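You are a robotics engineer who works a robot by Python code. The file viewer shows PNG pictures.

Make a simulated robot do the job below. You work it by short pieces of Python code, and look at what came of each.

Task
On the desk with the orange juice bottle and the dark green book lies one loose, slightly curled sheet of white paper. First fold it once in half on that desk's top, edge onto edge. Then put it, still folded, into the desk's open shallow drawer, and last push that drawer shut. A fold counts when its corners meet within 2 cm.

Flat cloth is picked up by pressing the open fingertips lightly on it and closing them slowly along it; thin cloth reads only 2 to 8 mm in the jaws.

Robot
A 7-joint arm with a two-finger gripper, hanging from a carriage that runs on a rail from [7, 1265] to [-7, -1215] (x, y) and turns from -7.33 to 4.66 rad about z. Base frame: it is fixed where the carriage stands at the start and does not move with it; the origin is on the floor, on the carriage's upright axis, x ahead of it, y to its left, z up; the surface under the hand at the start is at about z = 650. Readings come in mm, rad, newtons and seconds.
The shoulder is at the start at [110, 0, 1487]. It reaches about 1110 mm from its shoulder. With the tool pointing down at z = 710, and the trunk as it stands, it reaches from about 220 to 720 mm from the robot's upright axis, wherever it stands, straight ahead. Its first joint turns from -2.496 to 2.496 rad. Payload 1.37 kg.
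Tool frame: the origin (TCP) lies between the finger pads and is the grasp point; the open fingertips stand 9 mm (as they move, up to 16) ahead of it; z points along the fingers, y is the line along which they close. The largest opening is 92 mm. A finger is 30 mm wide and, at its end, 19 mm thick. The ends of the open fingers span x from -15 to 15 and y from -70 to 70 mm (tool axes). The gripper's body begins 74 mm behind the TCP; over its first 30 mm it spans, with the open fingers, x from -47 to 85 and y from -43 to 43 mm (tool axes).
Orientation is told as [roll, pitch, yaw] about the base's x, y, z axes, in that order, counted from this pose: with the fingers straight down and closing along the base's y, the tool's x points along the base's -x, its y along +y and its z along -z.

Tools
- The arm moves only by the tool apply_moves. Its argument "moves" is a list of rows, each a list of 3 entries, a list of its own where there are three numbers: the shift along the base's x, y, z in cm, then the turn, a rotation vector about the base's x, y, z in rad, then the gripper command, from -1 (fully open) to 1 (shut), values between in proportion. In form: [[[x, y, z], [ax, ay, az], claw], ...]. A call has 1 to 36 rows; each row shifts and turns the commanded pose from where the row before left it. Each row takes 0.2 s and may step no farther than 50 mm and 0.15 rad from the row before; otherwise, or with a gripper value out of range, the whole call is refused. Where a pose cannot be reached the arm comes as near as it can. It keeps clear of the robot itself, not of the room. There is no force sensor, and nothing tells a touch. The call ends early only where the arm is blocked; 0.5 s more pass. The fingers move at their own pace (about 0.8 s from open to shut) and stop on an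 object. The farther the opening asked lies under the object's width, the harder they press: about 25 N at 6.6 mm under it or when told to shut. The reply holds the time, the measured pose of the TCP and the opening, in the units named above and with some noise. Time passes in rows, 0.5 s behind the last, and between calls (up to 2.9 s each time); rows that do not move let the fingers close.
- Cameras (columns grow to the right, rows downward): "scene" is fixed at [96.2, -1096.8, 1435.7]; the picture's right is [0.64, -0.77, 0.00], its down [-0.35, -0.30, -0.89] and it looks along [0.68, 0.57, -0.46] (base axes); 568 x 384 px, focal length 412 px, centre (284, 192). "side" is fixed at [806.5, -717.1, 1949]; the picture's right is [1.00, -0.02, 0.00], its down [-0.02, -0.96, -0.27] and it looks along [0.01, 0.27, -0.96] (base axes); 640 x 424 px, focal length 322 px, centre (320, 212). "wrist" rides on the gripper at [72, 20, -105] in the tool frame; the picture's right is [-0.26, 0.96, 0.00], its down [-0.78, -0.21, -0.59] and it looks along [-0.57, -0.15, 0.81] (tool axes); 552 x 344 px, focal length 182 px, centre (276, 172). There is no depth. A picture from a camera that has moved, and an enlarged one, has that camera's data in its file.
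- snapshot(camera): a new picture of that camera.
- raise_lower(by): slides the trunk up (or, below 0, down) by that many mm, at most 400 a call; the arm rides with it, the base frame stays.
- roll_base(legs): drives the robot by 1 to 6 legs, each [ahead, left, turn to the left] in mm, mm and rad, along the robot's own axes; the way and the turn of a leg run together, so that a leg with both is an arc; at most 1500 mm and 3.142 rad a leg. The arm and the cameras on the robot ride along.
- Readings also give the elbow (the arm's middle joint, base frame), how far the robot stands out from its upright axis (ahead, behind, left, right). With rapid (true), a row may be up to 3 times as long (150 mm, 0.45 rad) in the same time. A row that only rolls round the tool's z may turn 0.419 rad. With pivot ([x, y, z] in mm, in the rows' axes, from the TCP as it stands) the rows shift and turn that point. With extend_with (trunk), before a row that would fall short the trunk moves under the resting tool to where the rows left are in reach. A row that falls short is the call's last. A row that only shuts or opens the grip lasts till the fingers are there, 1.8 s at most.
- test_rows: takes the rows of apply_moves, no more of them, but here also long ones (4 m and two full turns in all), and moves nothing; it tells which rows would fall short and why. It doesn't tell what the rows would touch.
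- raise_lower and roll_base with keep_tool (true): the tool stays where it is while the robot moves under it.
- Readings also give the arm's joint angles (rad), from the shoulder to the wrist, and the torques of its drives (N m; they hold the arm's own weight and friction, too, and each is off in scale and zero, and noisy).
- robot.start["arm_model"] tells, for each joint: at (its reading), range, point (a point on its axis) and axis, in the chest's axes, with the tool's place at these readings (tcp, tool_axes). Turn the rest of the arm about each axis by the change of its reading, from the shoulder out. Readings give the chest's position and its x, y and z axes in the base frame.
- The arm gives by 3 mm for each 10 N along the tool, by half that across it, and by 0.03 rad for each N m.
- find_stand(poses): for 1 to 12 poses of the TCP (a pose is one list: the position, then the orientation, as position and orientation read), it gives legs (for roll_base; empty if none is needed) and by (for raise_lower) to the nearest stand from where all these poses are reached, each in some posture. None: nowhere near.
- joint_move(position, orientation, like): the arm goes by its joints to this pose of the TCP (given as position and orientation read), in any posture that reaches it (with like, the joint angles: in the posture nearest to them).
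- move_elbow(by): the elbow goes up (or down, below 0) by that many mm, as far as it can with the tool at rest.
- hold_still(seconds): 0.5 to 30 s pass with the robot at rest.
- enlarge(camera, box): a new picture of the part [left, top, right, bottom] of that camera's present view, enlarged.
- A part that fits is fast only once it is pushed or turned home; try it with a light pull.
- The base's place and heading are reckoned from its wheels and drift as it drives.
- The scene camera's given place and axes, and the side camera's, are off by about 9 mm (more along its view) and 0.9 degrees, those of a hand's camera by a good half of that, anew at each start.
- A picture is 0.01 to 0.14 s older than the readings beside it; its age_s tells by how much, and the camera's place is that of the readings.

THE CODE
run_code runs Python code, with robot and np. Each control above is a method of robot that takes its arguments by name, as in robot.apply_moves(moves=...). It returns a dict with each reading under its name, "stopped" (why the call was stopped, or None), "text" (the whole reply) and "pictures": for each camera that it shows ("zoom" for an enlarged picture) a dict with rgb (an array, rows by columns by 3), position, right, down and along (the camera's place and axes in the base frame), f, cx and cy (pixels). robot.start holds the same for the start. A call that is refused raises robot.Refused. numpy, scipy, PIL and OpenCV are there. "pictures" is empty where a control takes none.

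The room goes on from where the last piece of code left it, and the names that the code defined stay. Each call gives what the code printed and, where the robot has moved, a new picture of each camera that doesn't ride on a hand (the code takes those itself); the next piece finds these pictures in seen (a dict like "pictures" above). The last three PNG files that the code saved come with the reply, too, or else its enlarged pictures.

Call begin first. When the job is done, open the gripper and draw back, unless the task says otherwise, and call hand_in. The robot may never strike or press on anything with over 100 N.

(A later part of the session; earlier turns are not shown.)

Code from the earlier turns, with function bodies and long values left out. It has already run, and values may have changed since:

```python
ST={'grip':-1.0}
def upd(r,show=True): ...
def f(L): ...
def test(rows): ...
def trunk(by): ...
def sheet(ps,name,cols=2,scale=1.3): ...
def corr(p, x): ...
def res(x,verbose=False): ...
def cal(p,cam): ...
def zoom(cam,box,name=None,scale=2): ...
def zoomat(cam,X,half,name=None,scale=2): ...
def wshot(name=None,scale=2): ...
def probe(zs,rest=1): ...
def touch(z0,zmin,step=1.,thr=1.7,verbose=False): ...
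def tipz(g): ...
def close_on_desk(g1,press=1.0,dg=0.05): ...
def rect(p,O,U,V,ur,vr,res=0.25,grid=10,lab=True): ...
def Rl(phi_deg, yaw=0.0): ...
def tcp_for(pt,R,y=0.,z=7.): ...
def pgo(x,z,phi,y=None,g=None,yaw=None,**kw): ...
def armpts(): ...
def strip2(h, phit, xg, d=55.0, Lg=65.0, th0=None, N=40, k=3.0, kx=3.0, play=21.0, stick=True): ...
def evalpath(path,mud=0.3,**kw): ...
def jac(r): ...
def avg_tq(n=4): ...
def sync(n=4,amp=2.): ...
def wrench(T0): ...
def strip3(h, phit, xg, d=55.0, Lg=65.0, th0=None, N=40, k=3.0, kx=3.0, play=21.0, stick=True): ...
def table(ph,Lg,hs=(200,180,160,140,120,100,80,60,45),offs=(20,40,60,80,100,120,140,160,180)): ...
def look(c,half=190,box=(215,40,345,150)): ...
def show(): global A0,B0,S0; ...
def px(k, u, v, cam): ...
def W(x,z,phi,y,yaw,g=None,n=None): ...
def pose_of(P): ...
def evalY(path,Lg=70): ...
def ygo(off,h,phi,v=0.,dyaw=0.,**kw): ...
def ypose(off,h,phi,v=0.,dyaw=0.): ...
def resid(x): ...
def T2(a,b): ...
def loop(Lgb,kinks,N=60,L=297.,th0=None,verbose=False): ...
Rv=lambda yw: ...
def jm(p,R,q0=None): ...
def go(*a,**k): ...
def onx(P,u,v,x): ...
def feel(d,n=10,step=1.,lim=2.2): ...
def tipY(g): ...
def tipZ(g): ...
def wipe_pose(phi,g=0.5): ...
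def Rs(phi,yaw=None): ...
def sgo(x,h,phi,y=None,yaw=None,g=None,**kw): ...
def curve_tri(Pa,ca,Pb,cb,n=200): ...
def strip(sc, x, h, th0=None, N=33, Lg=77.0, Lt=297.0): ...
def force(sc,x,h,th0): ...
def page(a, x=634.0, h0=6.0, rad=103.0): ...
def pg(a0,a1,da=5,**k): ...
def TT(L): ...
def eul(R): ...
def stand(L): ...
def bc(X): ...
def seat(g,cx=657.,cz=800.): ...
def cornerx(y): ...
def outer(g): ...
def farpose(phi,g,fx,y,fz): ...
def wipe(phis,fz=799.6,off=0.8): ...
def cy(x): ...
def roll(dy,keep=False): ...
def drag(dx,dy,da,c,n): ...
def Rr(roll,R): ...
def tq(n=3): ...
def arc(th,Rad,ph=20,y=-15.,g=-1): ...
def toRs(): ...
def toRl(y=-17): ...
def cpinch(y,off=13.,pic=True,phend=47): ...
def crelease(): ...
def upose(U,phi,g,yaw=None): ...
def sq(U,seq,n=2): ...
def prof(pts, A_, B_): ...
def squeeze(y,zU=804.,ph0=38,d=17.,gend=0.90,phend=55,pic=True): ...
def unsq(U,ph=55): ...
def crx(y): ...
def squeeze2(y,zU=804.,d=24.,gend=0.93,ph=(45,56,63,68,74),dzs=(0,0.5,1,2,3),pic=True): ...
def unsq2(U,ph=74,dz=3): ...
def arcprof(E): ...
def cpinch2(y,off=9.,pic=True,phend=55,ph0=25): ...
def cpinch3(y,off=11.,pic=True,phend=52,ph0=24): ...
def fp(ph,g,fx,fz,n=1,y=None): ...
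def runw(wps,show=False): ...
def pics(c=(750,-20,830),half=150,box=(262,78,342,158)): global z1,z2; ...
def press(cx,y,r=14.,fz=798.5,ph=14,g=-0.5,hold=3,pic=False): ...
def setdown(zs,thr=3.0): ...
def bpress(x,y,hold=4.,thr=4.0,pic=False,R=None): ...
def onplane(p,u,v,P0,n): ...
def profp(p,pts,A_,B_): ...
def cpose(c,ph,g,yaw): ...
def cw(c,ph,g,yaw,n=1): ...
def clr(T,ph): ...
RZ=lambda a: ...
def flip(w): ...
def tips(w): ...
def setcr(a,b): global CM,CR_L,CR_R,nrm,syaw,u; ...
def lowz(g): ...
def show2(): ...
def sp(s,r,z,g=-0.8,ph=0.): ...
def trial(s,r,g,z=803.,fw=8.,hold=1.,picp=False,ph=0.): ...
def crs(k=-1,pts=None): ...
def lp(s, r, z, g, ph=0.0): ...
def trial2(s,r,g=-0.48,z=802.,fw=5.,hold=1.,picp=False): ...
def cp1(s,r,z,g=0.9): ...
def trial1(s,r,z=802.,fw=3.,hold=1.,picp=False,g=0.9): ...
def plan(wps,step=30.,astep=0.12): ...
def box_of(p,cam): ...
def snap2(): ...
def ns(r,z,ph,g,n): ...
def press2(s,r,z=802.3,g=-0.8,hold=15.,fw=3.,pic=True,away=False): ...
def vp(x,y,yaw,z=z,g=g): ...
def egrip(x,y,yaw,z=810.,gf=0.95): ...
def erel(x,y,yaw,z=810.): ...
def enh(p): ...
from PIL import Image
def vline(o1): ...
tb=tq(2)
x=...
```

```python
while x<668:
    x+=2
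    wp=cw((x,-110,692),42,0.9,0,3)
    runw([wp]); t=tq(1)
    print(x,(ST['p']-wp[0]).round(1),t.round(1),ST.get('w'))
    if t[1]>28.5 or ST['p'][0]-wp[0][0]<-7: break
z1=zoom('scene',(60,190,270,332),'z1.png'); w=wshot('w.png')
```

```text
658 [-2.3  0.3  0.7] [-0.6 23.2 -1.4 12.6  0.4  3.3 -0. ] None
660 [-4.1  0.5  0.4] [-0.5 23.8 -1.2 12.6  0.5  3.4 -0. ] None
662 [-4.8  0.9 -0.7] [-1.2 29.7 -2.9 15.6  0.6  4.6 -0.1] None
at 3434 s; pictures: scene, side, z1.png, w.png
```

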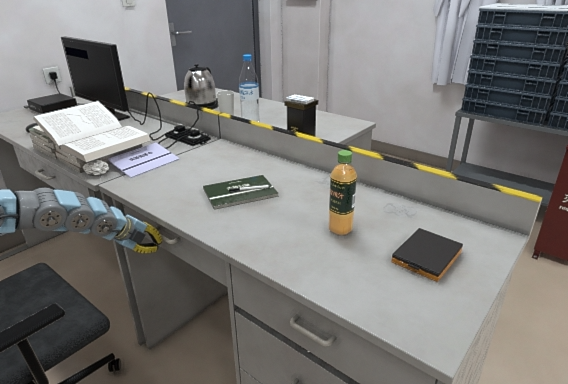

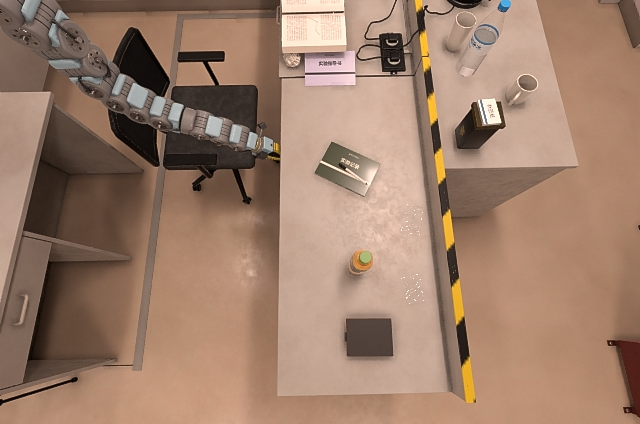

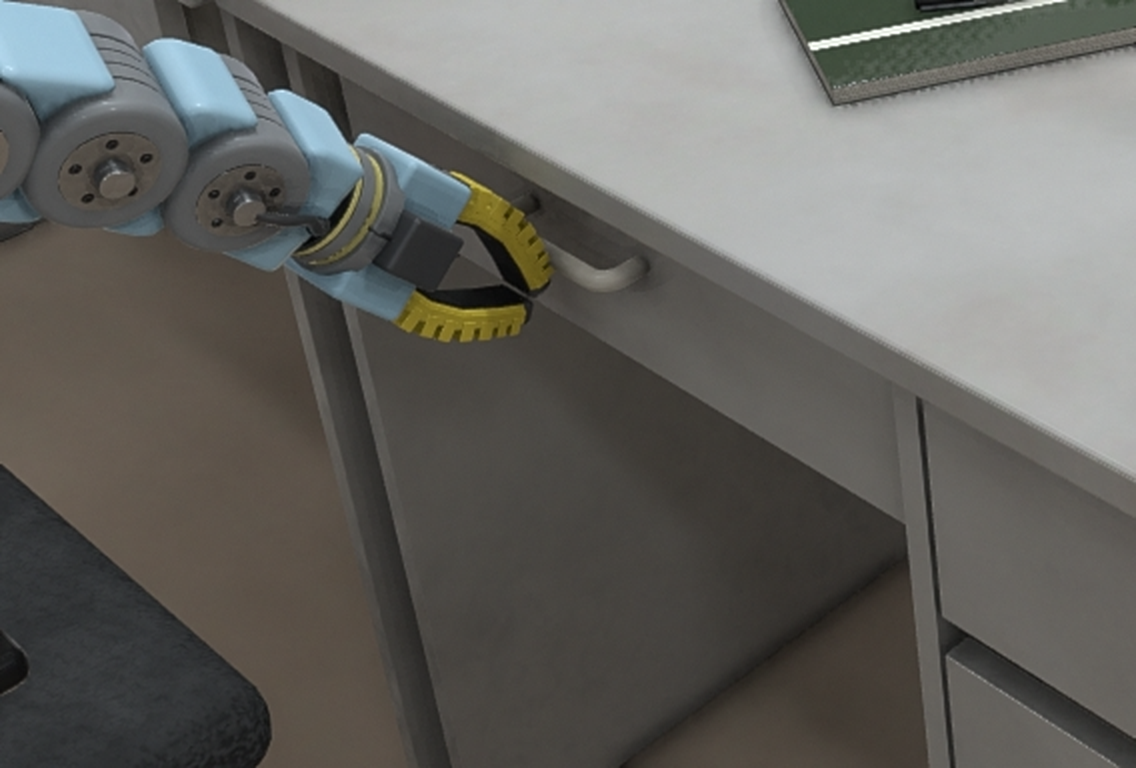

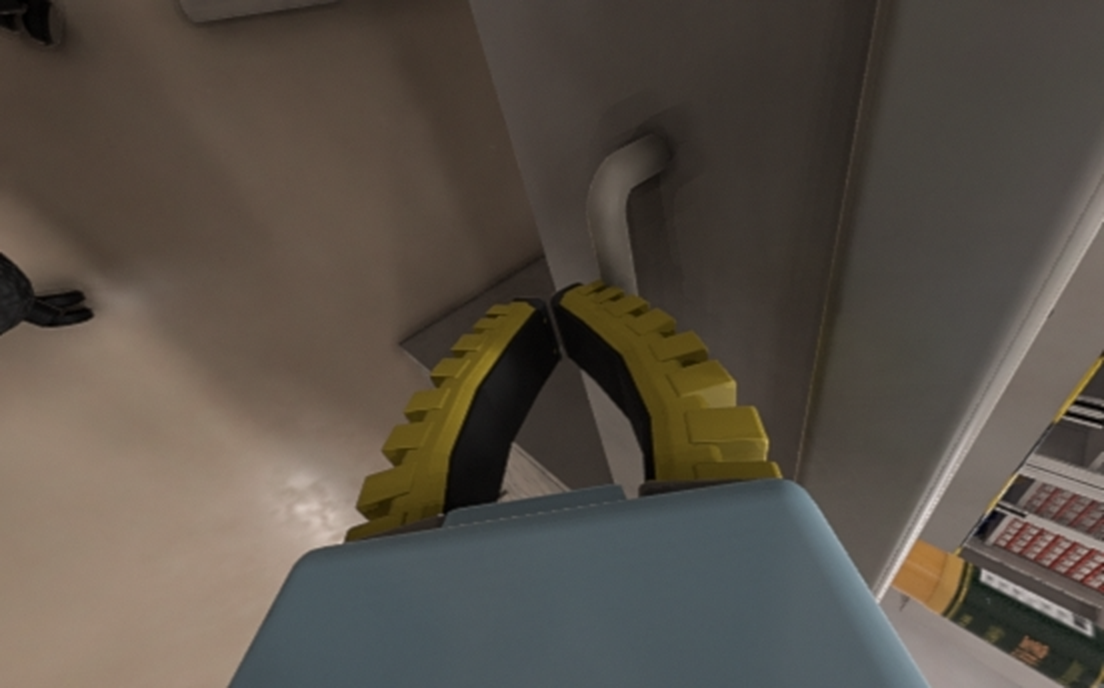

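```python
za=zoom('scene',(195,245,255,300))
wp=cw((663.5,-110,692),42,0.9,0,3); runw([wp]); print((ST['p']-wp[0]).round(1),tq(1).round(1))
zb=zoom('scene',(195,245,255,300))
runw([cw((655,-110,692),42,0.9,0,6),cw((590,-110,692),42,0.9,0,8)],show=True); print(tq(2))
zc=zoom('scene',(195,245,255,300))
Image.fromarray(np.hstack([za['rgb'],zb['rgb'],zc['rgb']])).save('c.png')
z1=zoom('scene',(60,190,270,332),'z1.png'); w=wshot('w.png')
```

```text
[-6.2  0.9 -0.7] [-0.7 31.6 -1.7 16.2  0.5  5.1 -0. ]
t 3438.5 p [583.5, -107.6, 696.7] o [0.73, 0.003, -1.569] w 5.0 q [0.136, -0.017, 0.054, 0.339, 0.316, -0.195, 1.281] elb [208.0, -78.5, 962.9] stopped None
[ 0.13  10.565  0.23   5.29   0.2    0.735 -0.065]
at 3440 s; pictures: scene, side, c.png, z1.png, w.png
```

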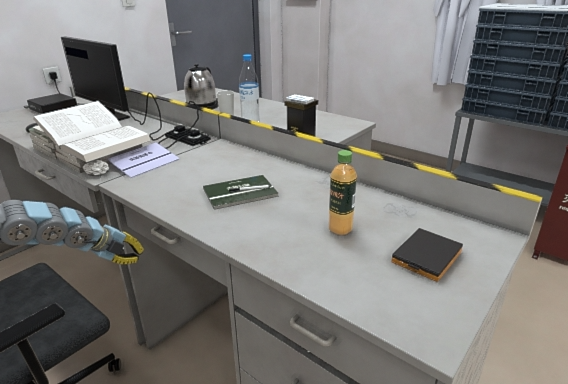

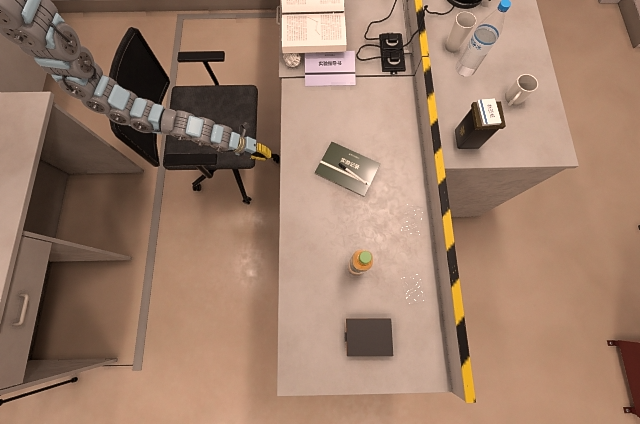

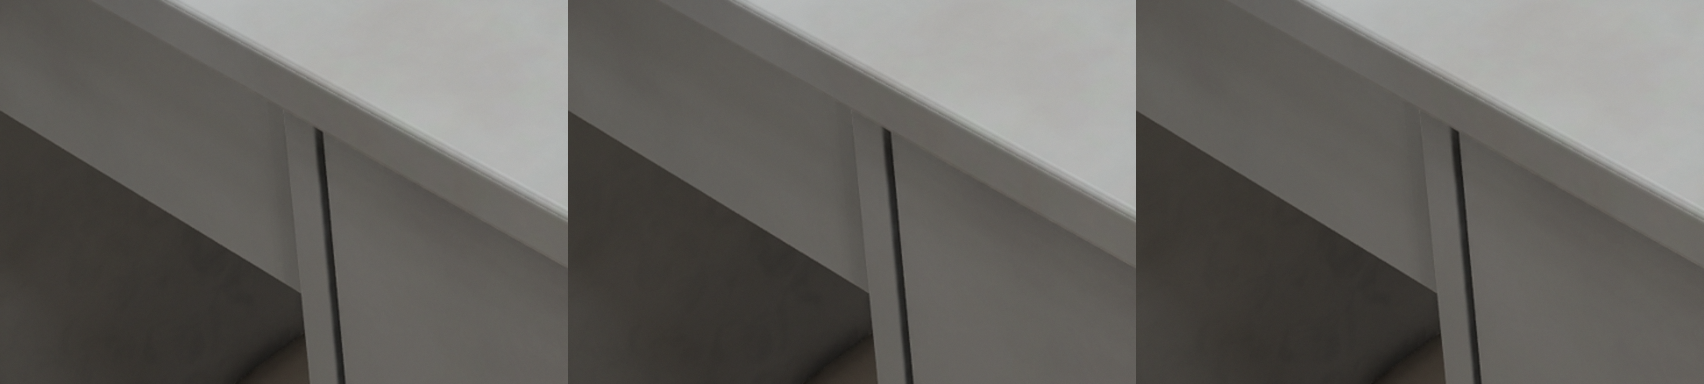

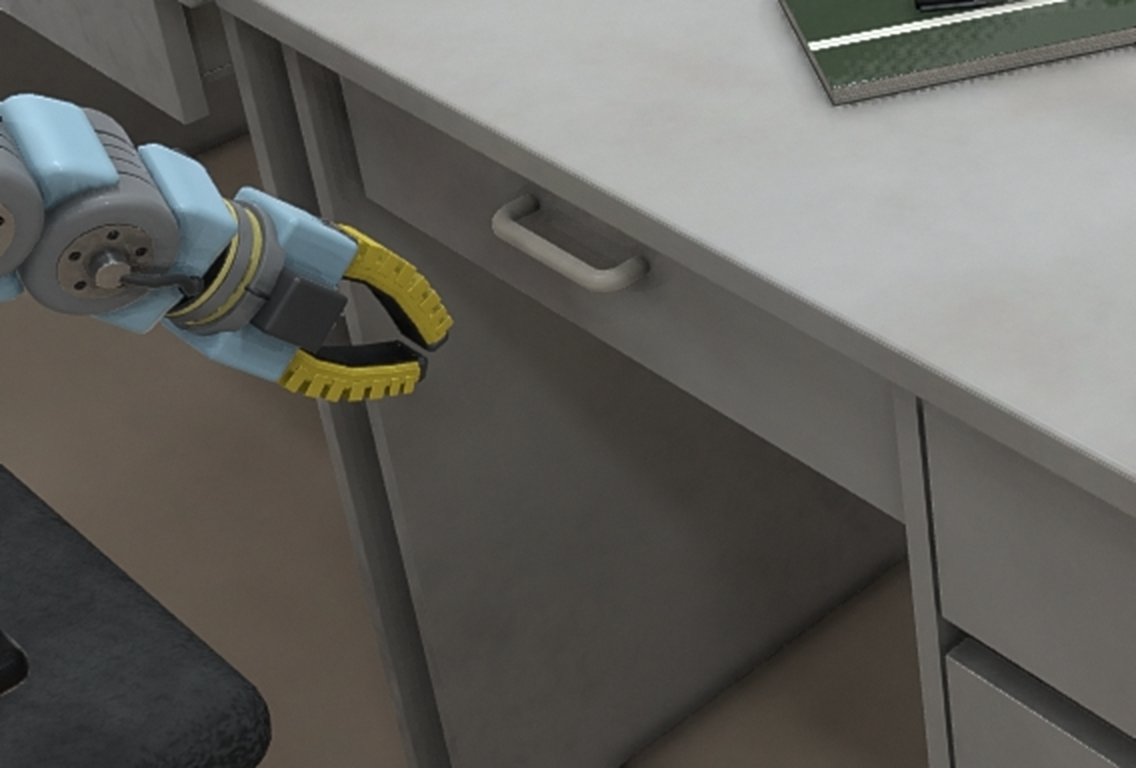

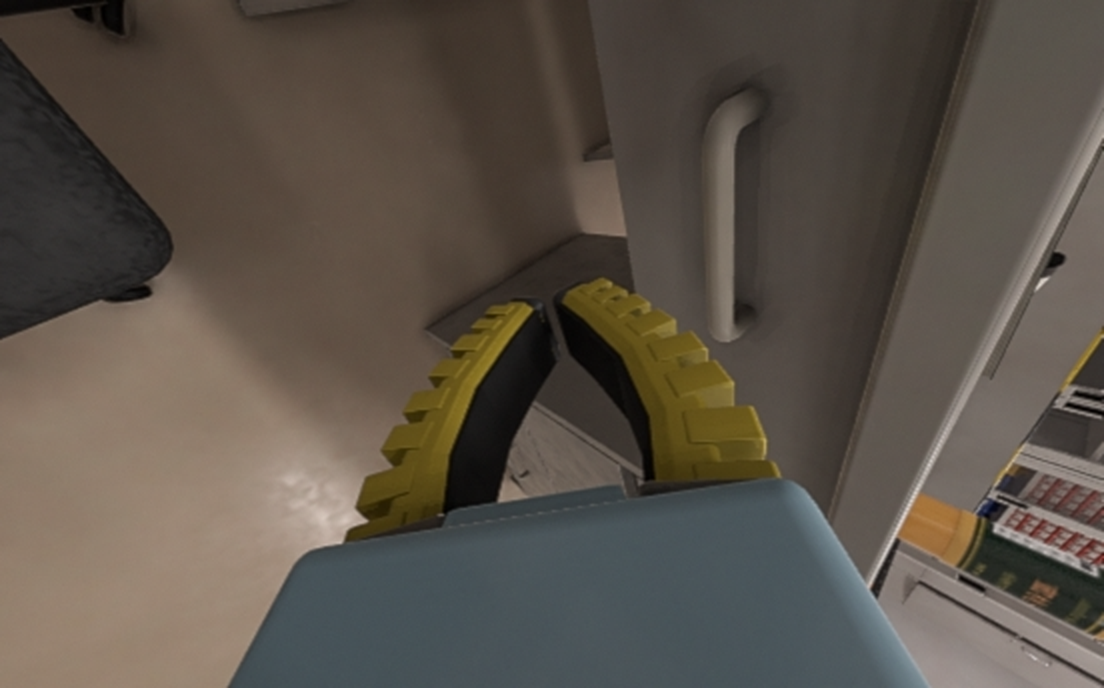

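```python
runw([cw((540,-100,720),38,0.9,0,5),cw((520,-80,830),33,0.9,0,6)],show=True)
r=robot.raise_lower(by=150); upd(r); ST['cp']=ST['p'].copy(); ST['cR']=ST['R'].copy()
go(g=-1.0,n=5)
robot.hold_still(seconds=3)
for cam,nm in (('scene','a.png'),('side','b.png')):
    a=robot.start['pictures'][cam]['rgb']; b=robot.snapshot(camera=cam)['pictures'][cam]['rgb']
    d=np.clip(np.abs(a.astype(int)-b.astype(int))*3,0,255).astype(np.uint8)
    Image.fromarray(np.vstack([np.hstack([a,b]),np.hstack([d,((a.astype(int)+b)//2).astype(np.uint8)])])).save(nm)
```

```text
t 3442.2 p [514.0, -79.3, 837.1] o [0.58, 0.0, -1.578] w 5.0 q [0.169, -0.108, 0.007, 0.567, 0.101, -0.457, 1.426] elb [152.4, -45.1, 1007.0] stopped None
t 3444.5 p [514.6, -78.9, 987.3] o [0.579, 0.001, -1.579] w 5.0 q [0.168, -0.108, 0.012, 0.569, 0.106, -0.459, 1.433] elb [153.3, -47.3, 1158.4] stopped None
t 3446.7 p [514.4, -78.9, 987.3] o [0.579, 0.001, -1.579] w 91.8 q [0.168, -0.108, 0.012, 0.569, 0.106, -0.459, 1.433] elb [153.8, -46.4, 1157.1] stopped None
at 3450 s; pictures: scene, side, a.png, b.png
```

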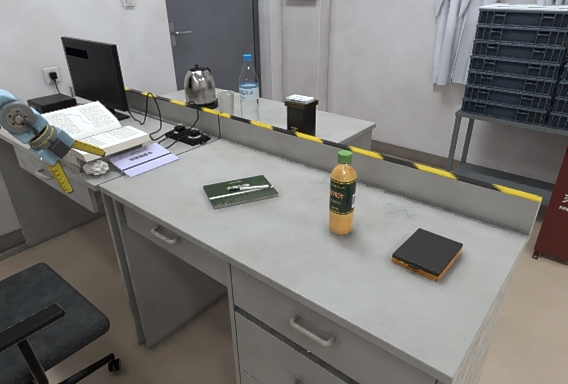

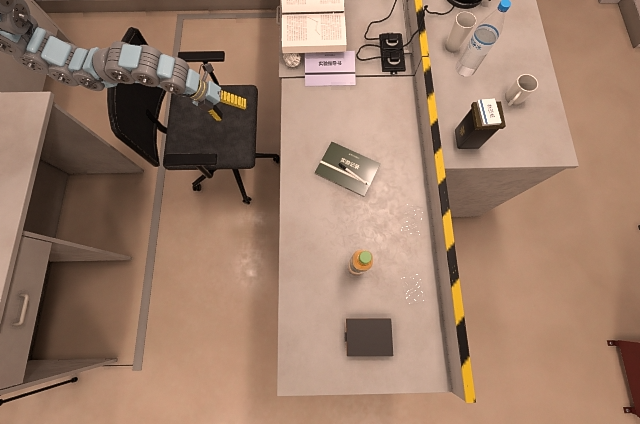

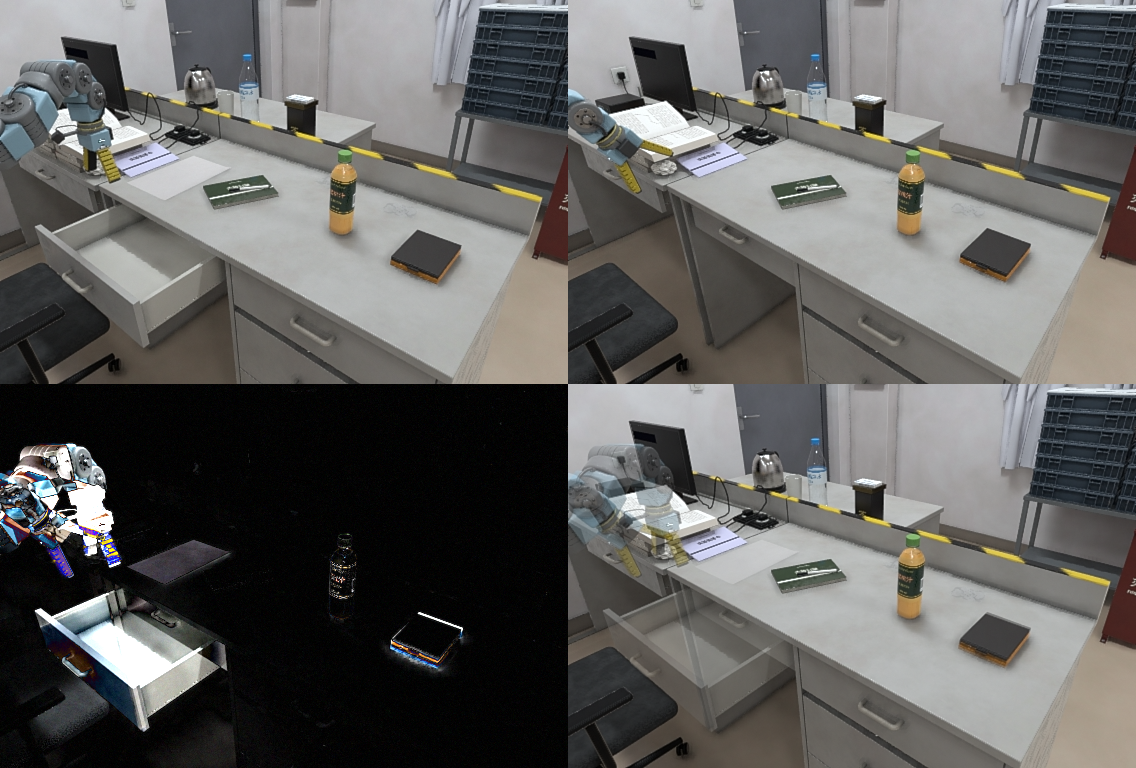

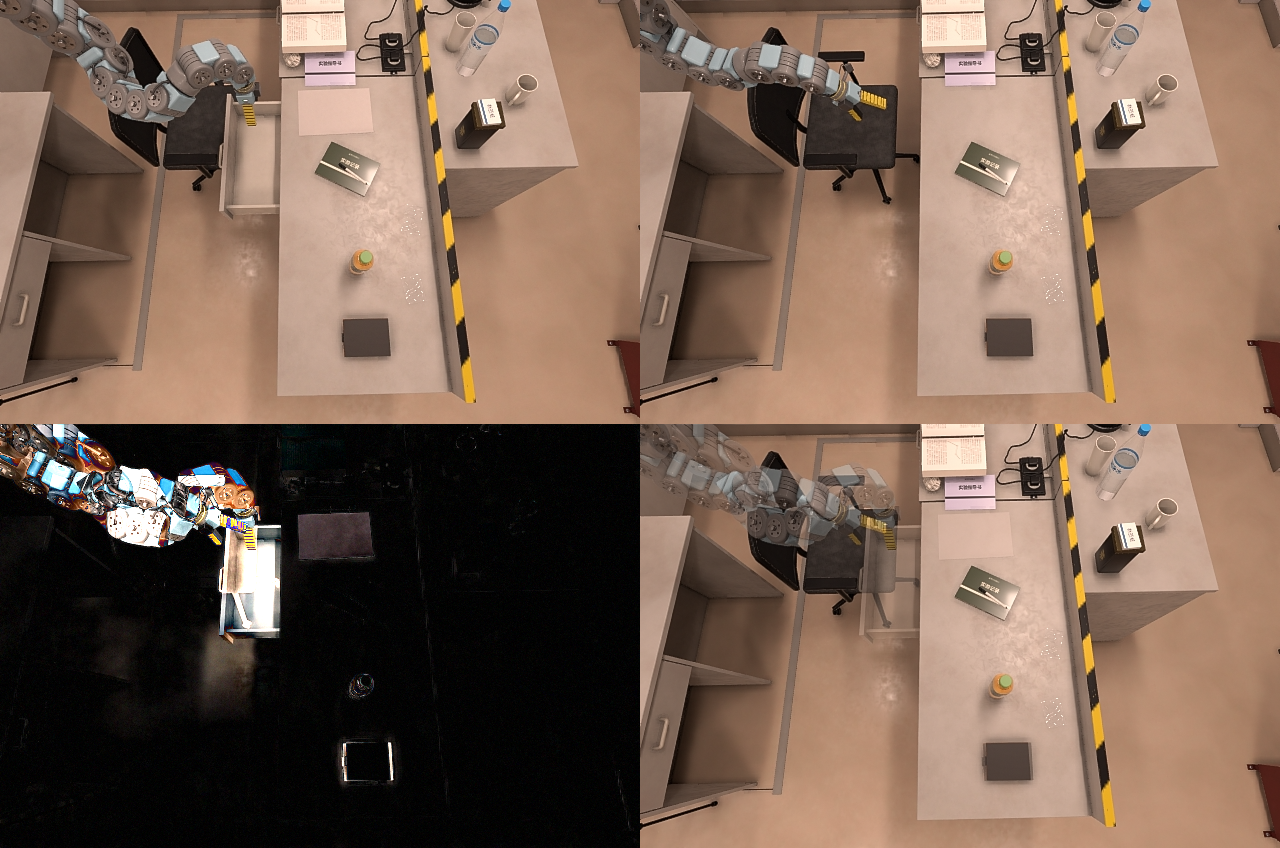

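Request:
hand_in()

```text
Handed in.
```

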